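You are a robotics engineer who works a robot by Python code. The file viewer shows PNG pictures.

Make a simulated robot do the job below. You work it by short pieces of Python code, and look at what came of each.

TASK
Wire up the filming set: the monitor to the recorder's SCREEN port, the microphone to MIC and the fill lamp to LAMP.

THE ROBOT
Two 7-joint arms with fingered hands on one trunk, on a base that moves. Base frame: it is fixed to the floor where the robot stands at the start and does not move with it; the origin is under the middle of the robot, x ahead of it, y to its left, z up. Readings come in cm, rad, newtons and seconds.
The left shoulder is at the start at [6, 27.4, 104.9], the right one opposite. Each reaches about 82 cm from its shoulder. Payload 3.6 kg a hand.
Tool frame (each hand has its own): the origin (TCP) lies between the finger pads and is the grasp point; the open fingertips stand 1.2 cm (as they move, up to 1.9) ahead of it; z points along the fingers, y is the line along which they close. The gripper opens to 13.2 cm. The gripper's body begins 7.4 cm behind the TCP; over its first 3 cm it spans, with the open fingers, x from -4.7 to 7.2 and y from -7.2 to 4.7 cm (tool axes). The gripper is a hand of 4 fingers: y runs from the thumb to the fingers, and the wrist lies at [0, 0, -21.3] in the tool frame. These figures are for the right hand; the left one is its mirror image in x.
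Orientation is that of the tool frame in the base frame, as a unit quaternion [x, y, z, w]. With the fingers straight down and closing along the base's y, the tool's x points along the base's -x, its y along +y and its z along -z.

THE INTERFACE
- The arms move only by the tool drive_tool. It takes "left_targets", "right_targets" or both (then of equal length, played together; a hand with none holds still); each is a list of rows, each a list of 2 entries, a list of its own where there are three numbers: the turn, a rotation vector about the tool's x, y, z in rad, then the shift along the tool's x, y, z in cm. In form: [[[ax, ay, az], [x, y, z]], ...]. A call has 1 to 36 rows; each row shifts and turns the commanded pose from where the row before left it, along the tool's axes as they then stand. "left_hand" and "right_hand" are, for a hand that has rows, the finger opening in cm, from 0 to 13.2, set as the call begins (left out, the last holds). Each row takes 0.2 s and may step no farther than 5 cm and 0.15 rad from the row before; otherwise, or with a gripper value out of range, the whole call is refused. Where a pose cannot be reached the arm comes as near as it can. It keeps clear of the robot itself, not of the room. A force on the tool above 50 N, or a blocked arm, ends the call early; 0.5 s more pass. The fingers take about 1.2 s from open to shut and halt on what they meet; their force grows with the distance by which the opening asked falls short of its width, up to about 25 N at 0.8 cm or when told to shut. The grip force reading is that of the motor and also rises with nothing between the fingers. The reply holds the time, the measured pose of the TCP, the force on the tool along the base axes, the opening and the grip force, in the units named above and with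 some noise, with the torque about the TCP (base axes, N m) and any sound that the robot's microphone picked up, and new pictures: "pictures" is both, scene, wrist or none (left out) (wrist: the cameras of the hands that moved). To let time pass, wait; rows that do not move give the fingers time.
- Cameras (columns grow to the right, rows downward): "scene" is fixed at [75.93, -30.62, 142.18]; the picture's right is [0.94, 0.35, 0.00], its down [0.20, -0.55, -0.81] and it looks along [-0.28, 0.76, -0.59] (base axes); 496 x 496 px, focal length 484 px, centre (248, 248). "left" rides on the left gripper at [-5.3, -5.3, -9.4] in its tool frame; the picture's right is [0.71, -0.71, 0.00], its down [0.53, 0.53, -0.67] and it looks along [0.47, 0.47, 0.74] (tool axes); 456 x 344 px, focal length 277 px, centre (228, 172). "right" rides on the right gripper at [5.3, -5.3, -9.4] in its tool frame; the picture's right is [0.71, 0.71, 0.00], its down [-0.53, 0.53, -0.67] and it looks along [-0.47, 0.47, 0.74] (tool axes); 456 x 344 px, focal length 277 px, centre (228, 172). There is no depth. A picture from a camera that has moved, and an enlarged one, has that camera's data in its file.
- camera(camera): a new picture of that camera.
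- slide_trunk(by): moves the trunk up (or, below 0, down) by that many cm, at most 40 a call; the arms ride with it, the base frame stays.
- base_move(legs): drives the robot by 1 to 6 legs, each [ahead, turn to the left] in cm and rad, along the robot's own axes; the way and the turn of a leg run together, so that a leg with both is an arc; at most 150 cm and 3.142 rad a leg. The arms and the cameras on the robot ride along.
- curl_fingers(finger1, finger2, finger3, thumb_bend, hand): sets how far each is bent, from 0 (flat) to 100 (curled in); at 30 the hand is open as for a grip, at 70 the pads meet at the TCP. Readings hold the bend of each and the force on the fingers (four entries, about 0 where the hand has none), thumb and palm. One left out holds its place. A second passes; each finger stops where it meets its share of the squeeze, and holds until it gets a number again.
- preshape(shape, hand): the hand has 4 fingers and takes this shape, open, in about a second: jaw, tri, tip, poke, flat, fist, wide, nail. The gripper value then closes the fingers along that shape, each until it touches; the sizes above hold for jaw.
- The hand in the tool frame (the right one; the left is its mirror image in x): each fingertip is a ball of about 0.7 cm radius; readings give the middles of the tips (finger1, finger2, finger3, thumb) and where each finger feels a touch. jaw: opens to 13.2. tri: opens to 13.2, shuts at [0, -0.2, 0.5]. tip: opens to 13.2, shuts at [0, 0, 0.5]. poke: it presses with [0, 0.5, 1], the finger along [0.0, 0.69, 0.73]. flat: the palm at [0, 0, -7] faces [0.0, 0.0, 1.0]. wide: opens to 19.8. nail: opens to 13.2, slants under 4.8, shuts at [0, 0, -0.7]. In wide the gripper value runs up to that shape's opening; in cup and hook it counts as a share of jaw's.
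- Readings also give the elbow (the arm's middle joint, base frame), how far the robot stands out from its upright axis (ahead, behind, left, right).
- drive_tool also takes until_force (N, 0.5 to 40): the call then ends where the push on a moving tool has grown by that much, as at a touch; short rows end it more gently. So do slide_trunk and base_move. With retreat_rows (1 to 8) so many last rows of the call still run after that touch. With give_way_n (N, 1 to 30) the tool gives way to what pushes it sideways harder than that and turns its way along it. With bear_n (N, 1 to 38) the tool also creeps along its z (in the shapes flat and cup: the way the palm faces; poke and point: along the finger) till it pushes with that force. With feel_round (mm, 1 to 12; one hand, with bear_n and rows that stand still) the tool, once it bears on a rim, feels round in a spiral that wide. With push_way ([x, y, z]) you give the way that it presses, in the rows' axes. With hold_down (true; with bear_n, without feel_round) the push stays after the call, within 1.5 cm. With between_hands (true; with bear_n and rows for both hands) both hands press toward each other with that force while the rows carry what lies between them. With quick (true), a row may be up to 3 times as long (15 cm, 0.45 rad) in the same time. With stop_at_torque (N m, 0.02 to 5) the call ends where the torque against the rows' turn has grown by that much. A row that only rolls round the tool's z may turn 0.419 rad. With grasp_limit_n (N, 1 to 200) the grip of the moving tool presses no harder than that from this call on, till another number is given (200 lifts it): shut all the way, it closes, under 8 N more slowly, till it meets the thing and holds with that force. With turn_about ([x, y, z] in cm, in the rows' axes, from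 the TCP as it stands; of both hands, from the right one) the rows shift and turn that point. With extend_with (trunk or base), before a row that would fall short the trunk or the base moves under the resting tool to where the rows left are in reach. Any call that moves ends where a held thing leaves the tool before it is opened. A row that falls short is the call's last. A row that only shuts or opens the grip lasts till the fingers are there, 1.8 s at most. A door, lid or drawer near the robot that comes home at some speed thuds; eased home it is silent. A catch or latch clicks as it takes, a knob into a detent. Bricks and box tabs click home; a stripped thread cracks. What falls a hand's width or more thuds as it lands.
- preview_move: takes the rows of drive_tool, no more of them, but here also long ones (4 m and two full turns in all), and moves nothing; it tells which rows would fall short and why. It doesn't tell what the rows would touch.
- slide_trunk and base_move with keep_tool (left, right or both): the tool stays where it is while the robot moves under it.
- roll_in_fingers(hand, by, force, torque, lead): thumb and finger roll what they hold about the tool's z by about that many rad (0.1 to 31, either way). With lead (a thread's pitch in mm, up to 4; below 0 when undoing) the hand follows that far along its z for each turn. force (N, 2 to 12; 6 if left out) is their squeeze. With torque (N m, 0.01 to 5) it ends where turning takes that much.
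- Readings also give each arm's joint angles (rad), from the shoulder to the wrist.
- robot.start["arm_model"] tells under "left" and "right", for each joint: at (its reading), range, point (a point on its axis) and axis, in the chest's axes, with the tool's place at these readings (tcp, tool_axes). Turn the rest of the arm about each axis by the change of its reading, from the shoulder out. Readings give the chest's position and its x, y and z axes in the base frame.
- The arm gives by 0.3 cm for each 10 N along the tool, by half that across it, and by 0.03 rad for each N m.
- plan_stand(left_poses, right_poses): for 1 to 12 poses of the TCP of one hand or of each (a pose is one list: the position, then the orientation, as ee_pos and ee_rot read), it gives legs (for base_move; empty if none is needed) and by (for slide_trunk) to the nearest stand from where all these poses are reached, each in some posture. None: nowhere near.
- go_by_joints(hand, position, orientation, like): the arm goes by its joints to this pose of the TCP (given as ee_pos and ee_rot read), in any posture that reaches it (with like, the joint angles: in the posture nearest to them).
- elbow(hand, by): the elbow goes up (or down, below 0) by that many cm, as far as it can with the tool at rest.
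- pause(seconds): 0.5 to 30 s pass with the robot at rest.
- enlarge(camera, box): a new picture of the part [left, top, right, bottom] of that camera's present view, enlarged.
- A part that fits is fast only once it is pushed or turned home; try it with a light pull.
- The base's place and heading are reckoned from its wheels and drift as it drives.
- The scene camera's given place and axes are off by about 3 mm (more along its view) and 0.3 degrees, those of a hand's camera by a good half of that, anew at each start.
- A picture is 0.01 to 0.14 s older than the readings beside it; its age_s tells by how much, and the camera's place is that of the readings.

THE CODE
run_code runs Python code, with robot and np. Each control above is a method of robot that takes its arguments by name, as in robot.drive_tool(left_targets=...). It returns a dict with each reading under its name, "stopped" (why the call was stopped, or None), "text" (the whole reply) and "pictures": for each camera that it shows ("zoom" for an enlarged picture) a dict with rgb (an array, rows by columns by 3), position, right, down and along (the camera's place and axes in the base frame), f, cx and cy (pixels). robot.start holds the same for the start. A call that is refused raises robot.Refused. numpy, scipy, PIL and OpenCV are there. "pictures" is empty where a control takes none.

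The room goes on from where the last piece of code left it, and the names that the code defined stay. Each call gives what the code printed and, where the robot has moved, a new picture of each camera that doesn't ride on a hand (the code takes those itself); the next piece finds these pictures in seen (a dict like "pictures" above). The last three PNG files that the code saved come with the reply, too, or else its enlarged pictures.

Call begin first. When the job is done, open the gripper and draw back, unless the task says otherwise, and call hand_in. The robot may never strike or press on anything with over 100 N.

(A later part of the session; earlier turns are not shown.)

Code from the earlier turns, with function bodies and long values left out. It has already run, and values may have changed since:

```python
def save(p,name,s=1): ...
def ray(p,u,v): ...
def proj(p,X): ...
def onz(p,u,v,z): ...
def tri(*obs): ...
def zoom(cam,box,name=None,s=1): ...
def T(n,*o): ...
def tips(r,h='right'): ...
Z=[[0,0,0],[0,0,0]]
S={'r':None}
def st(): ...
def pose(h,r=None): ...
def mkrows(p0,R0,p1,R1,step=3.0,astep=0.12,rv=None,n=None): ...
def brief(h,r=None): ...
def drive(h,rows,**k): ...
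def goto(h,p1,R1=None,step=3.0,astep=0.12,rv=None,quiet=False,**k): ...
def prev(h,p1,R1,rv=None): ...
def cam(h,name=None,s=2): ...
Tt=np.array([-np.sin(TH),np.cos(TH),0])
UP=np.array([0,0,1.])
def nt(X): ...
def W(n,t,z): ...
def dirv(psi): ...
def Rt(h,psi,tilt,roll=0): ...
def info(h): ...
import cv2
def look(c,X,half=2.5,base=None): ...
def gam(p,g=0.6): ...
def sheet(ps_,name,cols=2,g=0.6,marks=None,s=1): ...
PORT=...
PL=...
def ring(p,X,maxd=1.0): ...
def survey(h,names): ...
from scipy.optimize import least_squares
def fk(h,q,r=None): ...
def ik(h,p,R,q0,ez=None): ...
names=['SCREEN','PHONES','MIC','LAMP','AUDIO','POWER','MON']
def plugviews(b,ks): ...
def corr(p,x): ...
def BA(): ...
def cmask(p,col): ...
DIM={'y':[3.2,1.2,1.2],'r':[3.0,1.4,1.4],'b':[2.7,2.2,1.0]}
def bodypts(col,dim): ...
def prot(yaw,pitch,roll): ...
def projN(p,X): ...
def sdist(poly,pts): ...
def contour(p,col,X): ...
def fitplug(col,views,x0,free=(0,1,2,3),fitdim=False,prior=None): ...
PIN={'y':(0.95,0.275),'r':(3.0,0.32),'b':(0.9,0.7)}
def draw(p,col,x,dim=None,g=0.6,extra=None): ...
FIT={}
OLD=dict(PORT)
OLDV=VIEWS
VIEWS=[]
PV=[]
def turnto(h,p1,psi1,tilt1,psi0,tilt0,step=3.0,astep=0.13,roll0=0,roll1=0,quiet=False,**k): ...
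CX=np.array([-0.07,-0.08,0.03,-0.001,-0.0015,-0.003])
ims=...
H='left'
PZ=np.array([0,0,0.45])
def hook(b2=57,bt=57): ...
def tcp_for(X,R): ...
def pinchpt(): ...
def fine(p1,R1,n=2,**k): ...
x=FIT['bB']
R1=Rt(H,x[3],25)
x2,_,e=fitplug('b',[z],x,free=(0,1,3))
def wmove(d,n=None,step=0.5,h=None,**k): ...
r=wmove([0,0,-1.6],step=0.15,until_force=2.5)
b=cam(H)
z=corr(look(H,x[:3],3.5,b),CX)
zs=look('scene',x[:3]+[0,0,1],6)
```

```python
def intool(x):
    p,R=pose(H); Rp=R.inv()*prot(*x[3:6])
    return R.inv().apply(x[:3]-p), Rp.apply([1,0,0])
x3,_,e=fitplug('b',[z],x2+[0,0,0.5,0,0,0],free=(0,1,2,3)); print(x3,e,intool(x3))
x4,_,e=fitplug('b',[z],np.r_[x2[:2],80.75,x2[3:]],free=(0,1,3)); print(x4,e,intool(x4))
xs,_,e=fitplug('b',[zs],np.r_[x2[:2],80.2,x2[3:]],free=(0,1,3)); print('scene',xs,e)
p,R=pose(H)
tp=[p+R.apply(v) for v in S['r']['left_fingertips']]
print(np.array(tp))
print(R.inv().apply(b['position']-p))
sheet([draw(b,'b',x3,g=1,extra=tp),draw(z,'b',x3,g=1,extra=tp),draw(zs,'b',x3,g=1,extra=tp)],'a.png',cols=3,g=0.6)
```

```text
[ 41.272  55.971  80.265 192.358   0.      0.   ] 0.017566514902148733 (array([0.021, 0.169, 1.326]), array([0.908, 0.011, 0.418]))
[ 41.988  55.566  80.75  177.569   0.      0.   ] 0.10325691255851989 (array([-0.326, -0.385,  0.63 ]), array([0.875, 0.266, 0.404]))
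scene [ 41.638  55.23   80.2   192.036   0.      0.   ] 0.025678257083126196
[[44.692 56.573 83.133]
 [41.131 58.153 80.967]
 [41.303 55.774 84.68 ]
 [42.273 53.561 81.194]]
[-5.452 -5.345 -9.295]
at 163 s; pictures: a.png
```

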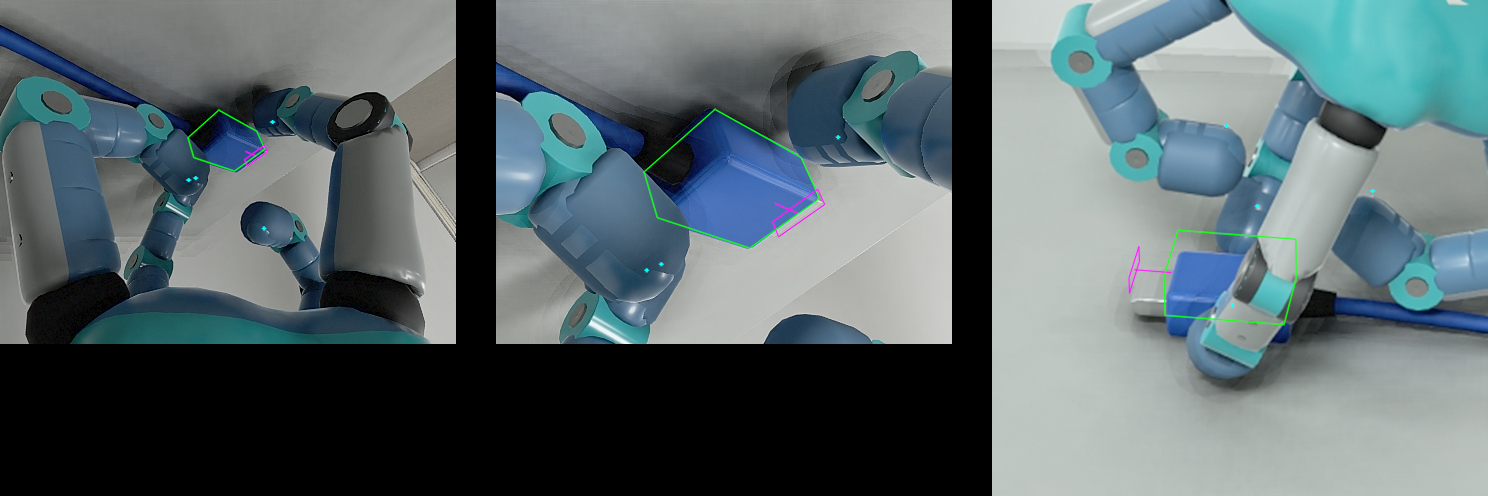

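```python
def touch(r=None):
    r=r or S['r']; print([l for l in r['text'].split('\n') if 'touch' in l or 'sound' in l or 'heard' in l])
wmove([0,0,0.05]); st(); brief(H)
for b2,bt in [(63,61),(72,70)]:
    r=robot.curl_fingers(finger2=b2,thumb_bend=bt,hand=H); st(); tips(S['r'],H); touch(); brief(H)
b=cam(H); z=corr(look(H,x3[:3],3.5,b),CX); zs=look('scene',x[:3]+[0,0,0],4)
sheet([b,draw(z,'b',x3,g=1),zs],'a.png',cols=3,g=0.6)
```

```text
left pos [42.02 55.8  81.26] x [-0.884 -0.204  0.421] z [-0.41  -0.092 -0.907] F [0.54, 0.02, 0.03] w 2.81 ff [0.0, 0.4, 0.0, 0.0, 0.0, 0.0] stop None
fingers 1.98 [76.0, 62.0, 77.0, 62.0] [[-1.9, 0.0, -2.7], [0.0, 1.9, 0.6], [1.9, -0.0, -2.7], [-0.0, -1.4, -0.2]] [0.0, 0.4, 0.0, 0.0, 0.1, 0.1]
['left_touch: [-, [-0.27, 1.57, 0.99], -, -]']
left pos [42.02 55.8  81.28] x [-0.884 -0.204  0.421] z [-0.41  -0.092 -0.907] F [-0.19, -0.11, -0.24] w 1.98 ff [0.0, 0.4, 0.0, 0.0, 0.1, 0.1] stop None
fingers 2.48 [76.0, 59.0, 77.0, 78.0] [[-1.9, 0.0, -2.7], [0.0, 2.2, 0.8], [1.9, -0.0, -2.7], [0.0, -0.8, 0.7]] [0.0, 14.4, 0.1, 0.1, 9.8, 0.1]
['left_touch: [-, [-0.17, 2.03, 1.17], -, [-0.02, -0.25, 0.69]]']
left pos [42.09 55.51 81.67] x [-0.885 -0.206  0.418] z [-0.408 -0.09  -0.908] F [1.67, -3.03, 7.6] w 2.48 ff [0.0, 14.4, 0.1, 0.1, 9.8, 0.1] stop None
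at 167 s; pictures: scene, a.png
```

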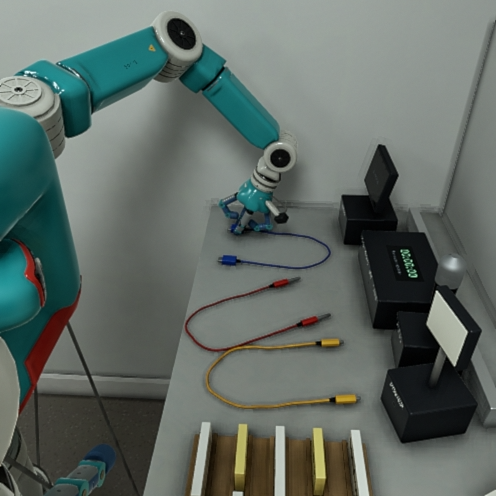

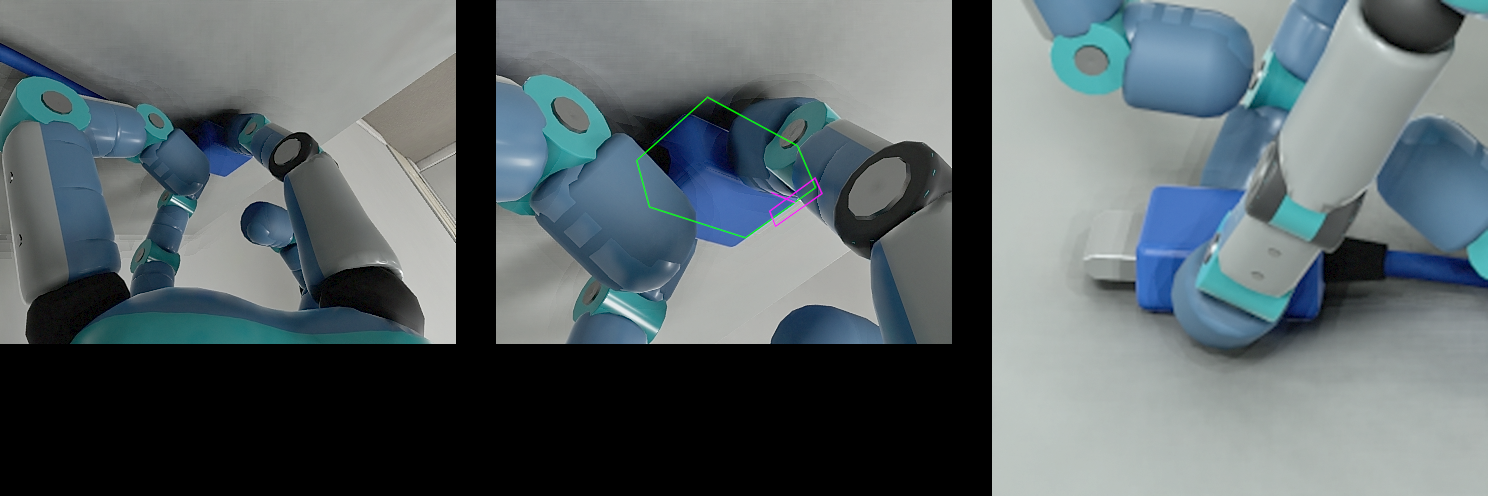

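```python
r=wmove([0,0,0.8],step=0.2); print(r['stopped']); st(); tips(S['r'],H); touch(); brief(H)
r=wmove([0,0,1.7],step=0.4); print(r['stopped']); st(); tips(S['r'],H); touch(); brief(H)
X=pinchpt()
b=cam(H); z=corr(look(H,X,3.5,b),CX); zs=look('scene',X+[0,0,-0.7],4)
sheet([b,z,zs],'a.png',cols=3,g=0.6)
```

```text
None
fingers 3.0 [76.0, 66.0, 77.0, 34.0] [[-1.9, 0.0, -2.7], [-0.1, 1.0, 0.8], [1.9, -0.0, -2.7], [-0.1, -2.2, 0.8]] [0.0, 1.7, 0.0, 0.1, 1.5, 0.1]
['left_touch: [-, [-0.03, 0.52, 0.9], -, [0.03, -1.58, 0.81]]']
left pos [41.95 55.8  82.04] x [-0.885 -0.205  0.419] z [-0.408 -0.094 -0.908] F [-0.07, 0.27, -0.17] w 3.0 ff [0.0, 1.7, 0.0, 0.1, 1.5, 0.1] stop None
None
fingers 3.0 [76.0, 66.0, 77.0, 35.0] [[-1.9, 0.0, -2.7], [-0.1, 1.0, 0.8], [1.9, -0.0, -2.7], [-0.0, -2.2, 0.8]] [0.0, 1.8, 0.1, 0.0, 1.9, 0.0]
['left_touch: [-, [-0.04, 0.52, 0.87], -, [-0.02, -1.6, 0.76]]']
left pos [41.98 55.7  83.81] x [-0.885 -0.205  0.419] z [-0.408 -0.094 -0.908] F [0.2, -0.06, -0.23] w 3.0 ff [0.0, 1.8, 0.1, 0.0, 1.9, 0.0] stop None
at 171 s; pictures: scene, a.png
```

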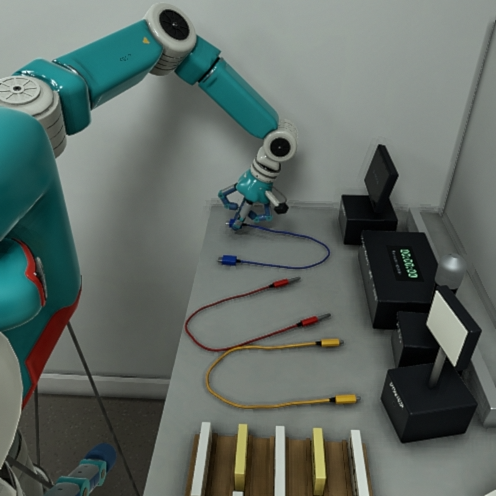

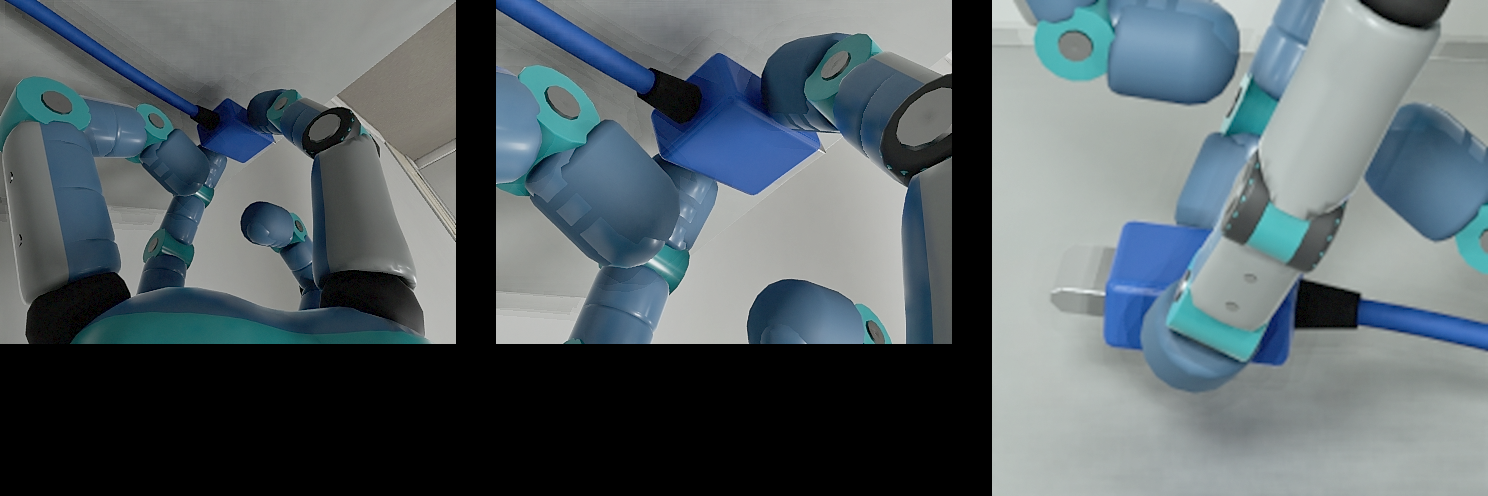

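```python
r=wmove([0,0,-1.0],step=0.4); st()
for i in range(2):
    r=robot.curl_fingers(finger2=75,thumb_bend=75,hand=H); tips(r,H); st(); tips(S['r'],H); touch(); brief(H)
r=robot.pause(seconds=3); tips(r,H); print(r['left_grasp_force'])
X=pinchpt()
b=cam(H); z=corr(look(H,X,3.5,b),CX); zs=look('scene',X+[0,0,-0.7],4)
sheet([b,z,zs],'a.png',cols=3,g=0.6)
```

```text
fingers 3.71 [76.0, 71.0, 77.0, 37.0] [[-1.9, 0.0, -2.7], [-0.1, 0.4, 0.5], [1.9, -0.0, -2.7], [0.0, -3.4, 0.6]] [0.0, 0.0, 0.0, 0.0, 0.0, 0.0]
fingers 3.71 [76.0, 71.0, 77.0, 37.0] [[-1.9, 0.0, -2.7], [-0.1, 0.4, 0.5], [1.9, -0.0, -2.7], [0.0, -3.4, 0.6]] [0.0, 0.0, 0.0, 0.0, 0.0, 0.0]
[]
left pos [41.88 55.81 82.76] x [-0.885 -0.205  0.419] z [-0.408 -0.094 -0.908] F [-0.28, 0.05, 0.56] w 3.71 ff [0.0, 0.0, 0.0, 0.0, 0.0, 0.0] stop None
fingers 2.16 [76.0, 73.0, 77.0, 71.0] [[-1.9, 0.0, -2.7], [-0.0, 0.3, 0.2], [1.9, -0.0, -2.7], [0.0, -0.5, 0.3]] [0.0, 0.0, 0.1, 0.0, 0.1, 0.0]
fingers 2.16 [76.0, 73.0, 77.0, 71.0] [[-1.9, 0.0, -2.7], [-0.0, 0.3, 0.2], [1.9, -0.0, -2.7], [0.0, -0.5, 0.3]] [0.1, 0.0, 0.0, 0.0, 0.1, 0.0]
[]
left pos [41.89 55.81 82.76] x [-0.885 -0.205  0.419] z [-0.408 -0.094 -0.908] F [-0.17, 0.13, -0.02] w 2.16 ff [0.1, 0.0, 0.0, 0.0, 0.1, 0.0] stop None
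fingers 2.16 [76.0, 73.0, 77.0, 71.0] [[-1.9, 0.0, -2.7], [-0.0, 0.3, 0.2], [1.9, -0.0, -2.7], [0.0, -0.5, 0.3]] [0.0, 0.0, 0.0, 0.0, 0.0, 0.0]
0.0
at 178 s; pictures: scene, a.png
```

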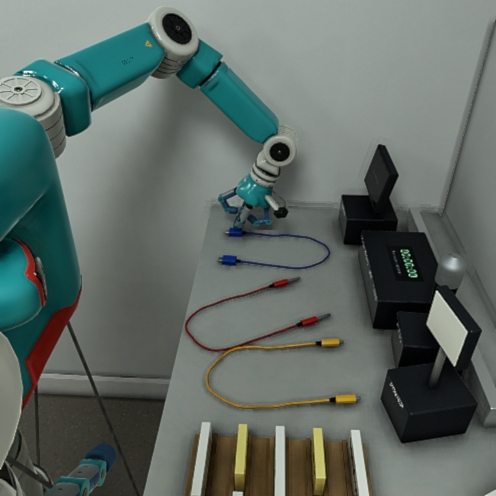

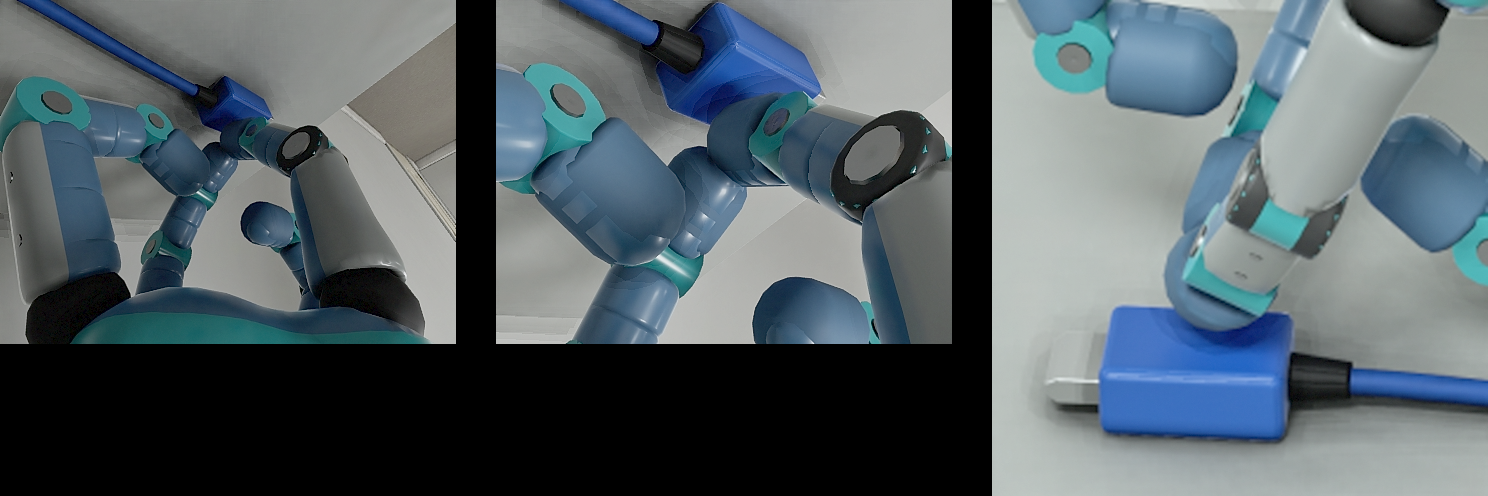

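```python
wmove([0,0,7],step=2); st()
def two(r): 
    t=np.array(r[H+'_fingertips']); return f"bend {r[H+'_bend']} f2 {t[1,1:].round(2)} th {t[3,1:].round(2)} f1 {t[0,::2].round(1)} f3 {t[2,::2].round(1)}"
r=robot.preshape(shape='tip',hand=H); print(two(st()))
r=robot.drive_tool(left_targets=[Z]*5,left_hand=4); print(two(st()))
for b in [56,58,60,62,64,66,68,70,72,75,80,70,66,62,58,50,40,30,40,50,60]:
    r=robot.curl_fingers(thumb_bend=b,hand=H); print(b,two(r))
```

```text
bend [9.0, 30.0, 5.0, 31.0] f2 [7.14 0.49] th [-7.26  0.56] f1 [-9.3 -0.6] f3 [ 9.6 -0.9]
bend [6.0, 58.0, 5.0, 58.0] f2 [2.66 0.55] th [-2.69  0.53] f1 [-9.6 -1. ] f3 [ 9.6 -0.9]
56 bend [6.0, 58.0, 5.0, 56.0] f2 [2.66 0.55] th [-3.03  0.49] f1 [-9.6 -1. ] f3 [ 9.6 -0.9]
58 bend [6.0, 58.0, 5.0, 57.0] f2 [2.66 0.55] th [-2.8   0.47] f1 [-9.6 -1. ] f3 [ 9.6 -0.9]
60 bend [6.0, 58.0, 5.0, 60.0] f2 [2.66 0.55] th [-2.31  0.47] f1 [-9.6 -1. ] f3 [ 9.6 -0.9]
62 bend [6.0, 58.0, 5.0, 62.0] f2 [2.66 0.55] th [-2.03  0.54] f1 [-9.6 -1. ] f3 [ 9.6 -0.9]
64 bend [6.0, 58.0, 5.0, 64.0] f2 [2.66 0.55] th [-1.7   0.49] f1 [-9.6 -1. ] f3 [ 9.6 -0.9]
66 bend [6.0, 58.0, 5.0, 66.0] f2 [2.66 0.55] th [-1.45  0.48] f1 [-9.6 -1. ] f3 [ 9.6 -0.9]
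68 bend [6.0, 58.0, 5.0, 68.0] f2 [2.66 0.55] th [-1.    0.44] f1 [-9.6 -1. ] f3 [ 9.6 -0.9]
70 bend [6.0, 58.0, 5.0, 70.0] f2 [2.66 0.55] th [-0.69  0.45] f1 [-9.6 -1. ] f3 [ 9.6 -0.9]
72 bend [6.0, 58.0, 5.0, 72.0] f2 [2.66 0.55] th [-0.38  0.33] f1 [-9.6 -1. ] f3 [ 9.6 -0.9]
75 bend [6.0, 58.0, 5.0, 75.0] f2 [2.66 0.55] th [0.09 0.07] f1 [-9.6 -1. ] f3 [ 9.6 -0.9]
80 bend [6.0, 58.0, 5.0, 81.0] f2 [2.66 0.55] th [ 0.78 -0.52] f1 [-9.6 -1. ] f3 [ 9.6 -0.9]
70 bend [6.0, 58.0, 5.0, 70.0] f2 [2.66 0.55] th [-0.63  0.41] f1 [-9.6 -1. ] f3 [ 9.6 -0.9]
66 bend [6.0, 58.0, 5.0, 66.0] f2 [2.66 0.55] th [-1.29  0.48] f1 [-9.6 -1. ] f3 [ 9.6 -0.9]
62 bend [6.0, 58.0, 5.0, 62.0] f2 [2.66 0.55] th [-2.    0.51] f1 [-9.6 -1. ] f3 [ 9.6 -0.9]
58 bend [6.0, 58.0, 5.0, 57.0] f2 [2.66 0.55] th [-2.77  0.55] f1 [-9.6 -1. ] f3 [ 9.6 -0.9]
50 bend [6.0, 58.0, 5.0, 50.0] f2 [2.66 0.55] th [-3.97  0.48] f1 [-9.6 -1. ] f3 [ 9.6 -0.9]
40 bend [6.0, 58.0, 5.0, 41.0] f2 [2.66 0.55] th [-5.57  0.55] f1 [-9.6 -1. ] f3 [ 9.6 -0.9]
30 bend [6.0, 58.0, 5.0, 31.0] f2 [2.66 0.55] th [-7.35  0.52] f1 [-9.6 -1. ] f3 [ 9.6 -0.9]
40 bend [6.0, 58.0, 5.0, 42.0] f2 [2.66 0.55] th [-5.61  0.52] f1 [-9.6 -1. ] f3 [ 9.6 -0.9]
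50 bend [6.0, 58.0, 5.0, 50.0] f2 [2.66 0.55] th [-3.96  0.52] f1 [-9.6 -1. ] f3 [ 9.6 -0.9]
60 bend [6.0, 58.0, 5.0, 60.0] f2 [2.66 0.55] th [-2.28  0.47] f1 [-9.6 -1. ] f3 [ 9.6 -0.9]
at 204 s; pictures: scene
```

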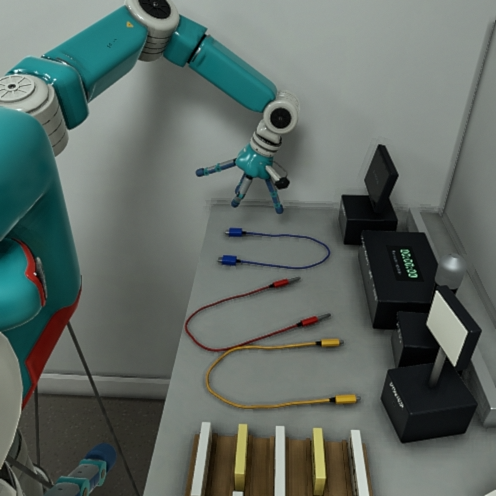

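```python
r=robot.preshape(shape='poke',hand=H); print(two(st()))
for b in [30,30,20,40,50,55,58,60,62,64,66,68,70,70,60]:
    r=robot.curl_fingers(thumb_bend=b,finger2=b,hand=H); print(b,two(r))
X=pinchpt()
b=cam(H); zs=look('scene',X+[0,0,3],7)
sheet([b,zs],'a.png',cols=2,g=0.6)
```

```text
bend [77.0, 77.0, 77.0, 90.0] f2 [ 1.88 -2.73] th [0.02 0.44] f1 [-1.9 -2.7] f3 [ 1.9 -2.6]
30 bend [77.0, 65.0, 77.0, 30.0] f2 [ 2.52 -1.3 ] th [-6.32  0.92] f1 [-1.9 -2.7] f3 [ 1.9 -2.6]
30 bend [77.0, 51.0, 77.0, 31.0] f2 [3.88 0.07] th [-7.53  0.48] f1 [-1.9 -2.7] f3 [ 1.9 -2.6]
20 bend [77.0, 33.0, 77.0, 27.0] f2 [6.74 0.33] th [-8.49 -0.05] f1 [-1.9 -2.7] f3 [ 1.9 -2.6]
40 bend [77.0, 40.0, 77.0, 42.0] f2 [5.62 0.51] th [-5.67  0.47] f1 [-1.9 -2.7] f3 [ 1.9 -2.6]
50 bend [77.0, 50.0, 77.0, 50.0] f2 [3.96 0.53] th [-4.01  0.56] f1 [-1.9 -2.7] f3 [ 1.9 -2.6]
55 bend [77.0, 55.0, 77.0, 55.0] f2 [3.24 0.47] th [-3.19  0.54] f1 [-1.9 -2.7] f3 [ 1.9 -2.6]
58 bend [77.0, 57.0, 77.0, 58.0] f2 [2.75 0.45] th [-2.48  0.32] f1 [-1.9 -2.7] f3 [ 1.9 -2.6]
60 bend [77.0, 60.0, 77.0, 61.0] f2 [2.31 0.43] th [-1.96  0.32] f1 [-1.9 -2.7] f3 [ 1.9 -2.6]
62 bend [77.0, 62.0, 77.0, 63.0] f2 [2.07 0.54] th [-1.61  0.3 ] f1 [-1.9 -2.7] f3 [ 1.9 -2.6]
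64 bend [77.0, 64.0, 77.0, 65.0] f2 [1.65 0.49] th [-1.29  0.28] f1 [-1.9 -2.7] f3 [ 1.9 -2.6]
66 bend [77.0, 66.0, 77.0, 70.0] f2 [1.43 0.48] th [-0.98  0.32] f1 [-1.9 -2.7] f3 [ 1.9 -2.6]
68 bend [77.0, 68.0, 77.0, 70.0] f2 [1.03 0.51] th [-0.73  0.19] f1 [-1.9 -2.7] f3 [ 1.9 -2.6]
70 bend [77.0, 69.0, 77.0, 73.0] f2 [0.85 0.59] th [-0.33  0.34] f1 [-1.9 -2.7] f3 [ 1.9 -2.6]
70 bend [77.0, 69.0, 77.0, 73.0] f2 [0.85 0.59] th [-0.33  0.34] f1 [-1.9 -2.7] f3 [ 1.9 -2.6]
60 bend [77.0, 60.0, 77.0, 61.0] f2 [2.24 0.48] th [-1.91  0.15] f1 [-1.9 -2.7] f3 [ 1.9 -2.6]
at 222 s; pictures: scene, a.png
```

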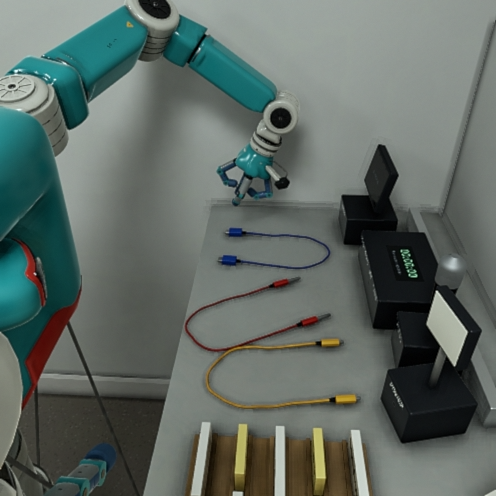

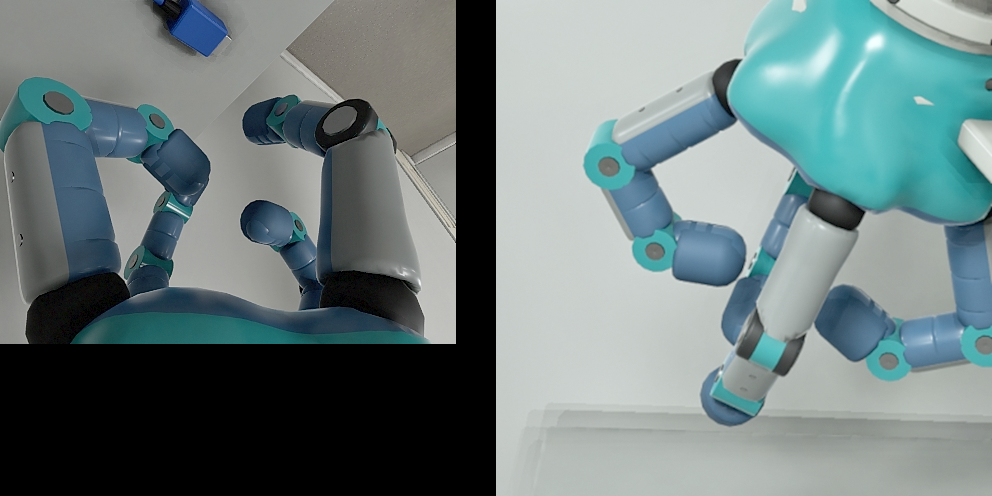

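```python
def tuck(w=4.5):
    robot.preshape(shape='tip',hand=H); robot.pause(seconds=0.5)
    robot.drive_tool(**{H+'_targets':[Z]*5,H+'_hand':w})
    for i in range(6):
        r=robot.curl_fingers(finger1=100,finger3=100,hand=H); print(two(r))
        if min(r[H+'_bend'][0],r[H+'_bend'][2])>=98: break
    tips(st(),H)
tuck()
X=pinchpt()
b=cam(H); zs=look('scene',X+[0,0,3],7)
sheet([b,zs],'a.png',cols=2,g=0.6)
```

```text
bend [41.0, 56.0, 43.0, 56.0] f2 [2.93 0.47] th [-2.86  0.5 ] f1 [-5.   1.4] f3 [5. 1.]
bend [69.0, 56.0, 75.0, 56.0] f2 [2.93 0.47] th [-2.86  0.5 ] f1 [-0.5  0.8] f3 [ 0.2 -0.2]
bend [69.0, 56.0, 85.0, 56.0] f2 [2.93 0.47] th [-2.86  0.5 ] f1 [-0.8  0.7] f3 [-0.9 -1.6]
bend [81.0, 56.0, 99.0, 56.0] f2 [2.93 0.47] th [-2.86  0.5 ] f1 [ 1.  -0.8] f3 [-1.5 -3.7]
bend [87.0, 56.0, 100.0, 56.0] f2 [2.93 0.47] th [-2.86  0.5 ] f1 [ 1.3 -1.8] f3 [-1.6 -3.9]
bend [89.0, 56.0, 100.0, 39.0] f2 [2.93 0.47] th [-2.86  0.5 ] f1 [ 1.2 -2.2] f3 [-1.7 -4. ]
fingers 2.68 [89.0, 56.0, 100.0, 39.0] [[1.2, -0.0, -2.2], [0.0, 2.9, 0.5], [-1.7, 0.0, -4.0], [-0.0, -2.9, 0.5]] [0.0, 0.0, 0.0, 0.1, 0.0, 0.0]
at 234 s; pictures: scene, a.png
```

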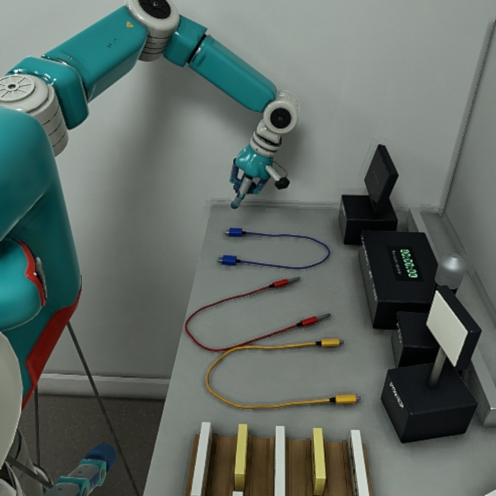

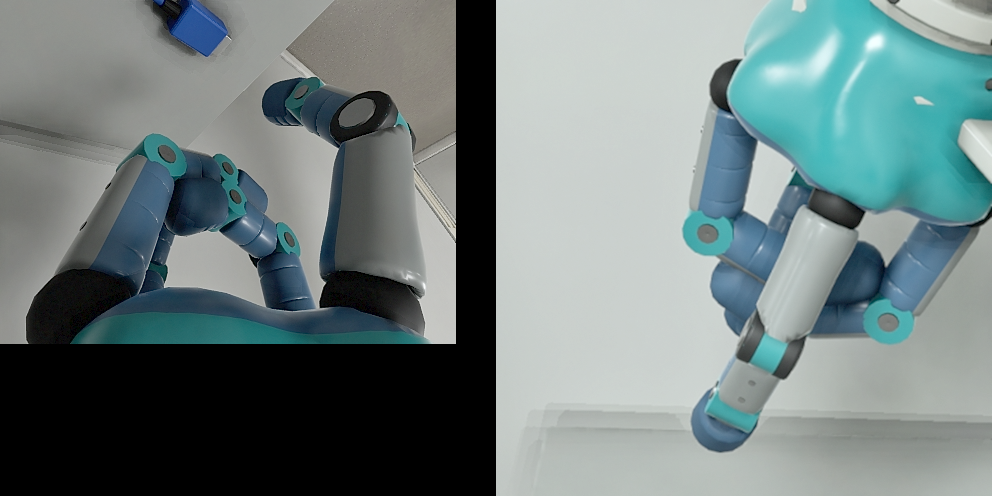

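```python
for i in range(2): r=robot.curl_fingers(thumb_bend=64,finger2=55,hand=H); print(two(r))
def locate(col,x,free=(0,1,3),half=3.5):
    st(); b=cam(H); z=corr(look(H,x[:3],half,b),CX)
    x2,_,e=fitplug(col,[z],x,free=free); return x2,e,z,b
x,e,z,b=locate('b',np.r_[41.3,55.0,80.25,193,0,0]); print(x,e)
R1=Rt(H,x[3],25); lat=R1.apply([0,1,0])
fine(tcp_for(x[:3]+[0,0,2.6]-0.35*lat,R1),R1); info(H)
x2,e,z2,b=locate('b',x); print(x2,e,intool(x2))
x3,_,e=fitplug('b',[z,z2],x2,free=(0,1,2,3)); print(x3,e,intool(x3))
sheet([b,draw(z,'b',x3,g=1),draw(z2,'b',x3,g=1)],'a.png',cols=3,g=0.6)
```

```text
bend [89.0, 55.0, 100.0, 65.0] f2 [3.14 0.6 ] th [-1.27  0.18] f1 [ 1.2 -2.2] f3 [-1.7 -4. ]
bend [89.0, 55.0, 100.0, 65.0] f2 [3.14 0.6 ] th [-1.27  0.18] f1 [ 1.2 -2.2] f3 [-1.7 -4. ]
[ 41.683  54.708  80.25  195.538   0.      0.   ] 0.013252216533071902
left nt [55.81 39.92 83.3 ] elbow [ 43.5  38.7 122.5] q [1.419, 1.511, -2.128, 1.51, 1.972, -1.227, 1.616]
[ 41.375  54.946  80.25  196.131   0.      0.   ] 0.016584555014835897 (array([-1.11 ,  0.527,  2.848]), array([ 0.906, -0.01 ,  0.424]))
[ 42.006  54.665  80.736 193.34    0.      0.   ] 0.0800432581607619 (array([-1.387,  0.087,  2.182]), array([0.905, 0.038, 0.423]))
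at 241 s; pictures: scene, a.png
```

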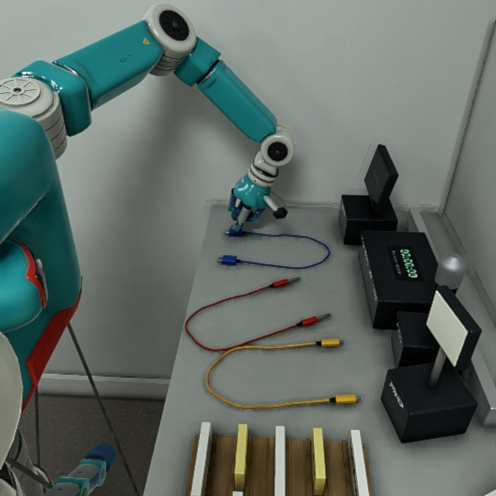

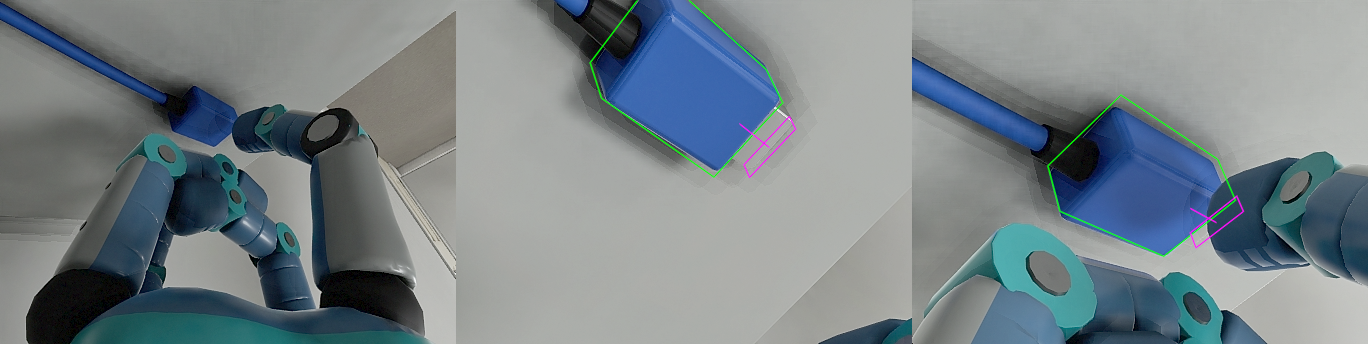

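```python
KEEP=[z,z2]
wmove([0,0,9],step=2); st()
turnto(H,W(66,24,94),90,15,195,25)
cur=(90,15,0)
def visit(pp,psi,tl,ro=0):
    global cur
    turnto(H,pp,psi,tl,cur[0],cur[1],roll0=cur[2],roll1=ro,quiet=True); cur=(psi,tl,ro); robot.pause(seconds=0.5)
n0=len(VIEWS)
for pp,psi,tl,ro in [(W(72,18,90),90,25,0),(W(74,20,89),55,35,0),(W(73,24,88),17,25,0),(W(72,22,89),17,40,20),(W(76,22,95),40,0,0),(W(80,20,100),60,-10,-10),(W(70,27,88),-10,20,10),(W(74,12,89),17,25,0),(W(72,5,89),60,35,15),(W(75,-3,89),30,25,0),(W(66,12,92),50,40,25),(W(74,30,88),17,25,0),(W(72,41,88),18,25,0),(W(71,36,90),60,30,10)]:
    visit(pp,psi,tl,ro); st(); info(H); survey(H,names)
    if S['r']['left_elbow']@Tt>44: break
CX3,PP=BA()
```

```text
stop None err [ 0.15 -0.17  0.15] 0.008 F [0.42, 0.04, 0.21]
left nt [66.1  23.8  94.15] elbow [ 45.4  36.2 127.6] q [1.731, 1.47, -1.939, 2.059, 1.48, -1.244, 0.642]
left nt [71.88 17.97 89.95] elbow [ 54.7  28.2 124.7] q [1.693, 1.079, -1.965, 1.869, 1.374, -1.299, 0.89]
[('SCREEN', np.float64(0.18), np.float64(0.46)), ('LAMP', np.float64(0.25), np.float64(0.31))]
left nt [74.04 20.01 88.86] elbow [ 52.7  31.  125.1] q [1.681, 1.173, -2.087, 2.028, 0.901, -1.131, 0.59]
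[('SCREEN', np.float64(0.22), np.float64(0.75)), ('AUDIO', np.float64(0.35), np.float64(0.47))]
left nt [72.85 23.89 88.1 ] elbow [ 45.2  36.6 126. ] q [1.689, 1.457, -2.182, 1.969, 1.11, -0.59, -0.429]
[('SCREEN', np.float64(0.37), np.float64(0.92))]
left nt [72.2  22.18 89.05] elbow [ 47.5  35.8 123.7] q [1.571, 1.363, -2.105, 2.21, 0.436, -1.086, 0.028]
[('SCREEN', np.float64(0.31), np.float64(0.92)), ('PHONES', np.float64(0.27), np.float64(0.43)), ('AUDIO', np.float64(0.28), np.float64(0.36))]
left nt [75.94 21.81 94.96] elbow [ 50.9  32.1 126.7] q [1.712, 1.246, -1.918, 1.518, 1.922, -1.176, -0.67]
[('SCREEN', np.float64(0.37), np.float64(0.56))]
left nt [ 80.11  20.13 100.01] elbow [ 52.4  30.6 126.1] q [1.674, 1.183, -1.787, 1.199, 2.218, -1.307, -0.609]
[('SCREEN', np.float64(0.17), np.float64(0.4)), ('PHONES', np.float64(0.15), np.float64(0.19)), ('MIC', np.float64(0.18), np.float64(0.18)), ('LAMP', np.float64(0.19), np.float64(0.14)), ('AUDIO', np.float64(0.17), np.float64(0.21))]
left nt [70.15 26.9  88.14] elbow [ 41.5  38.9 124.7] q [1.546, 1.599, -2.014, 1.998, 1.227, -0.658, -1.148]
[('SCREEN', np.float64(0.46), np.float64(0.91)), ('LAMP', np.float64(0.39), np.float64(0.23))]
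left nt [73.96 11.9  88.87] elbow [ 51.3  32.9 122.7] q [1.525, 1.236, -1.815, 2.037, 1.042, -0.911, -0.18]
[('MIC', np.float64(0.34), np.float64(0.47)), ('LAMP', np.float64(0.38), np.float64(0.23))]
left nt [71.9   5.33 88.93] elbow [ 60.   18.6 119.1] q [1.557, 0.686, -1.745, 1.806, 1.187, -1.66, 0.62]
[('SCREEN', np.float64(0.39), np.float64(0.6)), ('PHONES', np.float64(0.39), np.float64(0.32)), ('POWER', np.float64(0.42), np.float64(0.31))]
left nt [74.83 -3.15 89.24] elbow [ 59.4  20.7 119.8] q [1.552, 0.75, -1.67, 1.852, 1.093, -1.246, 0.25]
[('AUDIO', np.float64(0.15), np.float64(0.44))]
left nt [66.08 12.09 91.97] elbow [ 58.3  23.2 122.2] q [1.63, 0.86, -1.876, 2.182, 1.101, -1.773, 0.581]
[('SCREEN', np.float64(0.15), np.float64(0.7)), ('AUDIO', np.float64(0.26), np.float64(0.22))]
left nt [74.02 29.84 87.91] elbow [ 43.2  38.1 125.1] q [1.538, 1.531, -2.051, 1.81, 1.332, -0.541, -0.792]
[]
left nt [72.   41.3  87.96] elbow [ 39.4  40.1 124.3] q [1.403, 1.662, -1.993, 1.583, 1.813, -0.485, -1.436]
[]
left nt [71.03 35.9  90.  ] elbow [ 44.   37.6 124.6] q [1.524, 1.499, -1.967, 1.881, 1.038, -1.1, 0.089]
[]
cam [ 0.16   0.157  0.019  0.002 -0.005 -0.003] rms 0.0674017541427866 0.19843098922268282
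SCREEN [70.258 52.835 83.949] [82.635 29.985 83.949]
PHONES [71.74  47.84  83.997] [82.593 24.775 83.997]
MIC [73.28  42.862 84.039] [82.609 19.564 84.039]
LAMP [74.815 37.913 84.009] [82.63  14.382 84.009]
AUDIO [79.964 29.703 84.039] [85.154  5.026 84.039]
POWER [81.623 16.973 83.578] [83.019 -7.633 83.578]
MON [63.989 63.973 83.962] [79.897 42.469 83.962]
at 299 s; pictures: scene, 567_zoom.png, 568_zoom.png, 569_zoom.png
```

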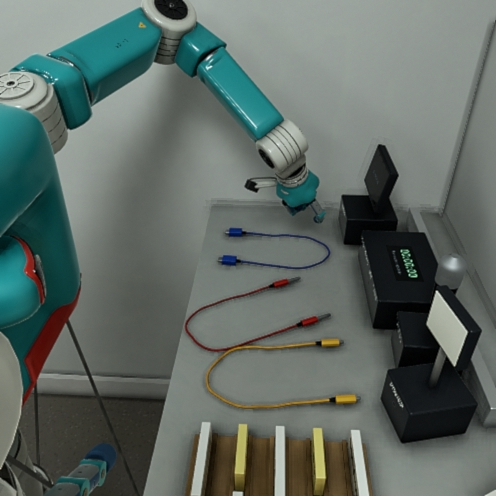

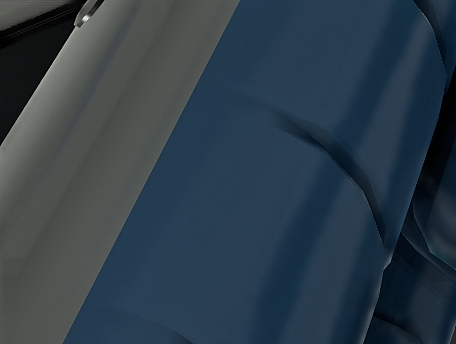

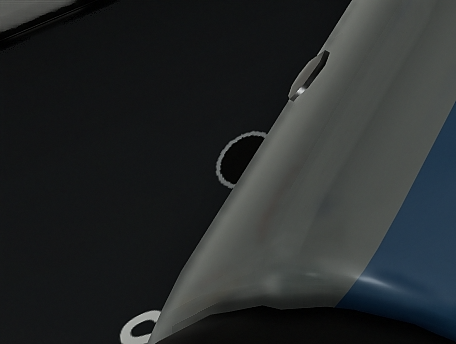

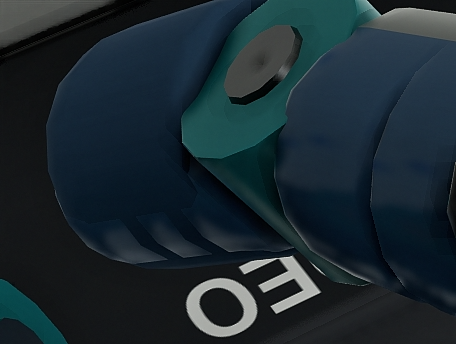

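```python
def BA2(views,usef=True,show=False):
    ks=[k for k in names if sum(v[1]==k for v in views)>=2]
    def f(x):
        res=[x[:3]/0.25*0.06,x[3:6]/0.003*0.06,x[6:8]*(0.5 if usef else 1e3)]
        for h,k,z,uv,p,R in views:
            if k not in ks: continue
            X=x[8+3*ks.index(k):11+3*ks.index(k)]; q=corr(z,x[:6])
            a=(proj(q,X)-[q['cx'],q['cy']])/q['f']; a=a*(1+x[6]+x[7]*(a@a))
            res.append((a-(uv-[q['cx'],q['cy']])/q['f'])*((X-q['position'])@q['along']))
        return np.concatenate(res)
    s=least_squares(f,np.r_[np.zeros(8),np.concatenate([PORT[k] for k in ks])])
    print('cam',s.x[:8].round(4).tolist(),'rms',np.sqrt(np.mean(s.fun[8:]**2)),np.abs(s.fun[8:]).max())
    out={k:s.x[8+3*i:11+3*i] for i,k in enumerate(ks)}
    for k in out: print(k,nt(out[k]))
    if show:
        i=8
        for h,k,z,uv,p,R in views:
            if k in ks: print(k,nt(p).round(0),s.fun[i:i+2].round(2),R.inv().apply(z['position']-p).round(2)); i+=2
    return s.x[:8],out
a,bb=BA2(VIEWS,True,True)
a,bb=BA2(OLDV,True)
```

```text
cam [0.1057, 0.1467, -0.0163, 0.0014, -0.0031, -0.0023, 0.0001, 0.0046] rms 0.06768001597222731 0.18885938499373078
SCREEN [82.63  29.985 83.95 ]
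PHONES [82.586 24.778 83.997]
MIC [82.602 19.564 84.039]
LAMP [82.627 14.383 84.008]
AUDIO [85.159  5.031 84.031]
POWER [83.083 -7.649 83.521]
MON [79.876 42.464 83.979]
MIC [70. -0. 95.] [-0.02 -0.06] [-5.44 -5.3  -9.36]
LAMP [70. -0. 95.] [-0.06 -0.06] [-5.44 -5.3  -9.36]
AUDIO [70. -0. 95.] [-0.07 -0.03] [-5.44 -5.3  -9.36]
POWER [70. -0. 95.] [-0. -0.] [-5.44 -5.3  -9.36]
SCREEN [70. 14. 93.] [-0.01 -0.14] [-5.37 -5.21 -9.36]
PHONES [70. 14. 93.] [-0.02 -0.13] [-5.37 -5.21 -9.36]
MIC [70. 14. 93.] [-0.05 -0.09] [-5.37 -5.21 -9.36]
LAMP [70. 14. 93.] [-0.05 -0.1 ] [-5.37 -5.21 -9.36]
AUDIO [70. 14. 93.] [-0.04 -0.07] [-5.37 -5.21 -9.36]
SCREEN [70. 30. 93.] [ 0.06 -0.08] [-5.25 -5.26 -9.25]
PHONES [70. 30. 93.] [ 0.04 -0.07] [-5.25 -5.26 -9.25]
MIC [70. 30. 93.] [ 0.03 -0.04] [-5.25 -5.26 -9.25]
LAMP [70. 30. 93.] [ 0.06 -0.07] [-5.25 -5.26 -9.25]
MON [70. 30. 93.] [ 0.03 -0.08] [-5.25 -5.26 -9.25]
SCREEN [69. 38. 94.] [-0.02  0.  ] [-5.37 -5.19 -9.2 ]
PHONES [69. 38. 94.] [-0.07  0.01] [-5.37 -5.19 -9.2 ]
MON [69. 38. 94.] [-0.05 -0.02] [-5.37 -5.19 -9.2 ]
SCREEN [69. 26. 94.] [-0.03  0.08] [-5.48 -5.42 -9.26]
PHONES [69. 26. 94.] [-0.03  0.06] [-5.48 -5.42 -9.26]
MIC [69. 26. 94.] [-0.05  0.08] [-5.48 -5.42 -9.26]
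MON [69. 26. 94.] [-0.04  0.08] [-5.48 -5.42 -9.26]
SCREEN [72. 18. 90.] [-0.   0.1] [-5.7  -5.21 -9.17]
LAMP [72. 18. 90.] [0.01 0.1 ] [-5.7  -5.21 -9.17]
SCREEN [74. 20. 89.] [-0.02 -0.03] [-5.33 -5.26 -9.39]
AUDIO [74. 20. 89.] [-0.05  0.04] [-5.33 -5.26 -9.39]
SCREEN [73. 24. 88.] [-0.11 -0.08] [-5.25 -5.36 -9.24]
SCREEN [72. 22. 89.] [ 0.02 -0.03] [-5.37 -5.2  -9.36]
PHONES [72. 22. 89.] [ 0.04 -0.02] [-5.37 -5.2  -9.36]
AUDIO [72. 22. 89.] [0.1  0.01] [-5.37 -5.2  -9.36]
SCREEN [76. 22. 95.] [-0.04  0.14] [-5.32 -5.37 -9.17]
SCREEN [ 80.  20. 100.] [ 0.09 -0.05] [-5.36 -5.14 -9.33]
PHONES [ 80.  20. 100.] [ 0.07 -0.07] [-5.36 -5.14 -9.33]
MIC [ 80.  20. 100.] [ 0.02 -0.03] [-5.36 -5.14 -9.33]
LAMP [ 80.  20. 100.] [ 0.05 -0.01] [-5.36 -5.14 -9.33]
AUDIO [ 80.  20. 100.] [0.04 0.03] [-5.36 -5.14 -9.33]
SCREEN [70. 27. 88.] [-0.11  0.02] [-5.43 -5.29 -9.28]
LAMP [70. 27. 88.] [-0.04  0.05] [-5.43 -5.29 -9.28]
MIC [74. 12. 89.] [0.08 0.1 ] [-5.51 -5.28 -9.38]
LAMP [74. 12. 89.] [0.08 0.14] [-5.51 -5.28 -9.38]
SCREEN [72.  5. 89.] [-0.04  0.19] [-5.44 -5.39 -9.36]
PHONES [72.  5. 89.] [-0.02  0.19] [-5.44 -5.39 -9.36]
POWER [72.  5. 89.] [0. 0.] [-5.44 -5.39 -9.36]
AUDIO [75. -3. 89.] [ 0.04 -0.04] [-5.28 -5.22 -9.26]
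SCREEN [66. 12. 92.] [ 0.13 -0.04] [-5.42 -5.19 -9.28]
AUDIO [66. 12. 92.] [0.02 0.01] [-5.42 -5.19 -9.28]
cam [-0.0027, -0.2531, -0.1291, 0.0012, 0.0011, -0.001, 0.0085, 0.019] rms 0.06211291186771218 0.1069199954495038
SCREEN [82.699 29.508 83.525]
PHONES [82.615 24.326 83.584]
MIC [82.585 19.161 83.595]
LAMP [82.607 13.972 83.601]
AUDIO [85.043  4.669 83.605]
POWER [82.4   -7.851 83.451]
MON [79.932 42.083 83.544]
at 299 s; pictures: none, as the robot has not moved
```

```python
CXo=CX.copy(); CX=np.array([0.1,0.1,-0.02,0.0014,-0.003,-0.0023]); 
for k in PP:
    if k!='POWER': PORT[k]=PP[k]
PORT['POWER']=OLD['POWER']+PP['AUDIO']-OLD['AUDIO']
for k in ['bA','bB']:
    vs=[corr(p,CX) for kk,p,_ in PV if kk==k]
    print(k,fitplug('b',vs,FIT[k],fitdim=True))
print(fitplug('b',[corr(p,CX-CXo) for p in KEEP],x3,fitdim=True))
visit(W(66,30,94),90,20); visit(W(58,38,90),195,25)
x=x3.copy(); x[2]=80.7; x[3]=195.5
R1=Rt(H,x[3],25); lat=R1.apply([0,1,0])
vs=[]
for hh in [5,2.5]:
    fine(tcp_for(x[:3]+[0,0,hh]-0.6*lat,R1),R1); robot.pause(seconds=0.5)
    x2,e,z2,b=locate('b',x); print(x2,e,intool(x2)); vs.append(z2)
x3,d,e=fitplug('b',vs,x2,free=(0,1,2,3),fitdim=True); print(x3,d,e,intool(x3))
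sheet([b,draw(vs[0],'b',x3,d,g=1),draw(vs[1],'b',x3,d,g=1)],'a.png',cols=3,g=0.6)
```

```text
bA (array([ 44.031,  44.37 ,  80.216, 193.114,   0.   ,   0.   ]), array([2.872, 2.012, 1.154]), np.float64(0.023652402240813324))
bB (array([ 41.384,  55.891,  80.215, 193.264,   0.   ,   0.   ]), array([2.887, 2.052, 1.117]), np.float64(0.016508876412877335))
(array([ 42.19 ,  54.5  ,  81.338, 195.955,   0.   ,   0.   ]), array([2.764, 1.948, 0.889]), np.float64(0.02089991407169841))
[ 41.736  54.778  80.7   194.644   0.      0.   ] 0.03380642919800758 (array([-1.814,  0.819,  5.088]), array([0.907, 0.018, 0.42 ]))
[ 41.501  54.654  80.7   194.824   0.      0.   ] 0.02972688769107311 (array([-0.554,  0.749,  2.984]), array([0.906, 0.013, 0.422]))
[ 41.347  54.812  80.417 196.006   0.      0.   ] [2.616 2.042 1.154] 0.0156139977380587 (array([-0.578,  0.943,  3.285]), array([ 0.907, -0.008,  0.422]))
at 314 s; pictures: scene, a.png
```

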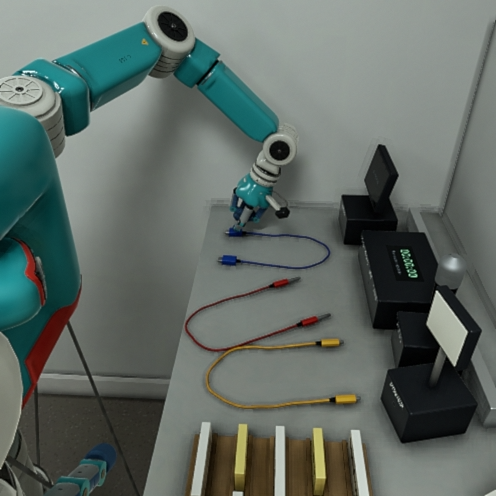

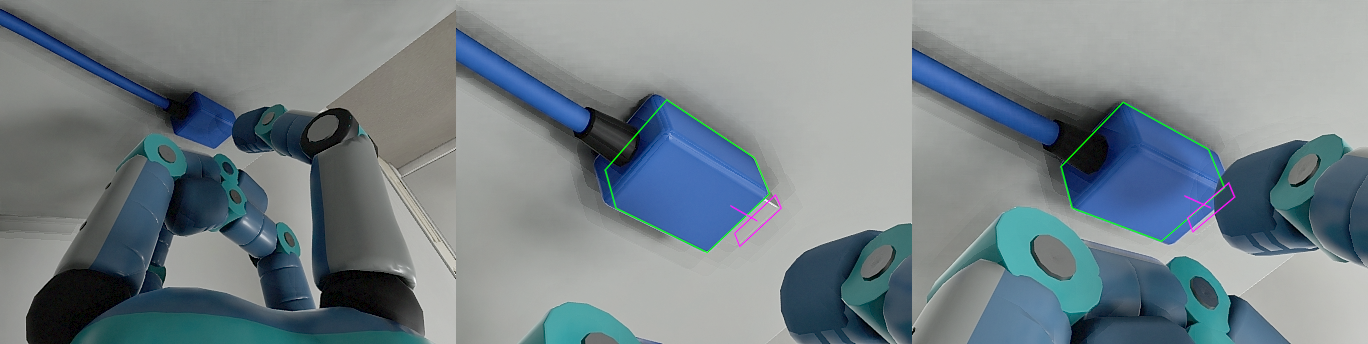

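```python
sb=cam('scene'); ims=[]
for k in ['bA','yA','yB','rA','rB']:
    x0=FIT[k].copy(); x0[2]=80.2
    if k=='rB': x0[:2]=PL[k][:2]
    zs=look('scene',x0[:3],5,sb); xx,d,e=fitplug(k[0],[zs],x0,free=(0,1,3),fitdim=True); print(k,xx,d,e); ims.append(draw(zs,k[0],xx,d,g=1))
sheet(ims,'a.png',cols=3,g=1)
```

```text
bA [ 44.146  44.036  80.2   193.593   0.      0.   ] [2.84  2.077 1.049] 0.007142366950033774
yA [73.906 17.892 80.2   24.21   0.     0.   ] [2.884 1.222 1.2  ] 0.006396844198736856
yB [69.186 28.467 80.2   24.024  0.     0.   ] [2.878 1.217 1.2  ] 0.006111134632513294
rA [64.513 32.253 80.2   43.543  0.     0.   ] [2.891 1.195 1.2  ] 0.00641866082401377
rB [56.581 40.637 80.2   43.499  0.     0.   ] [2.807 1.217 1.2  ] 0.0063903485645406335
at 314 s; pictures: a.png
```

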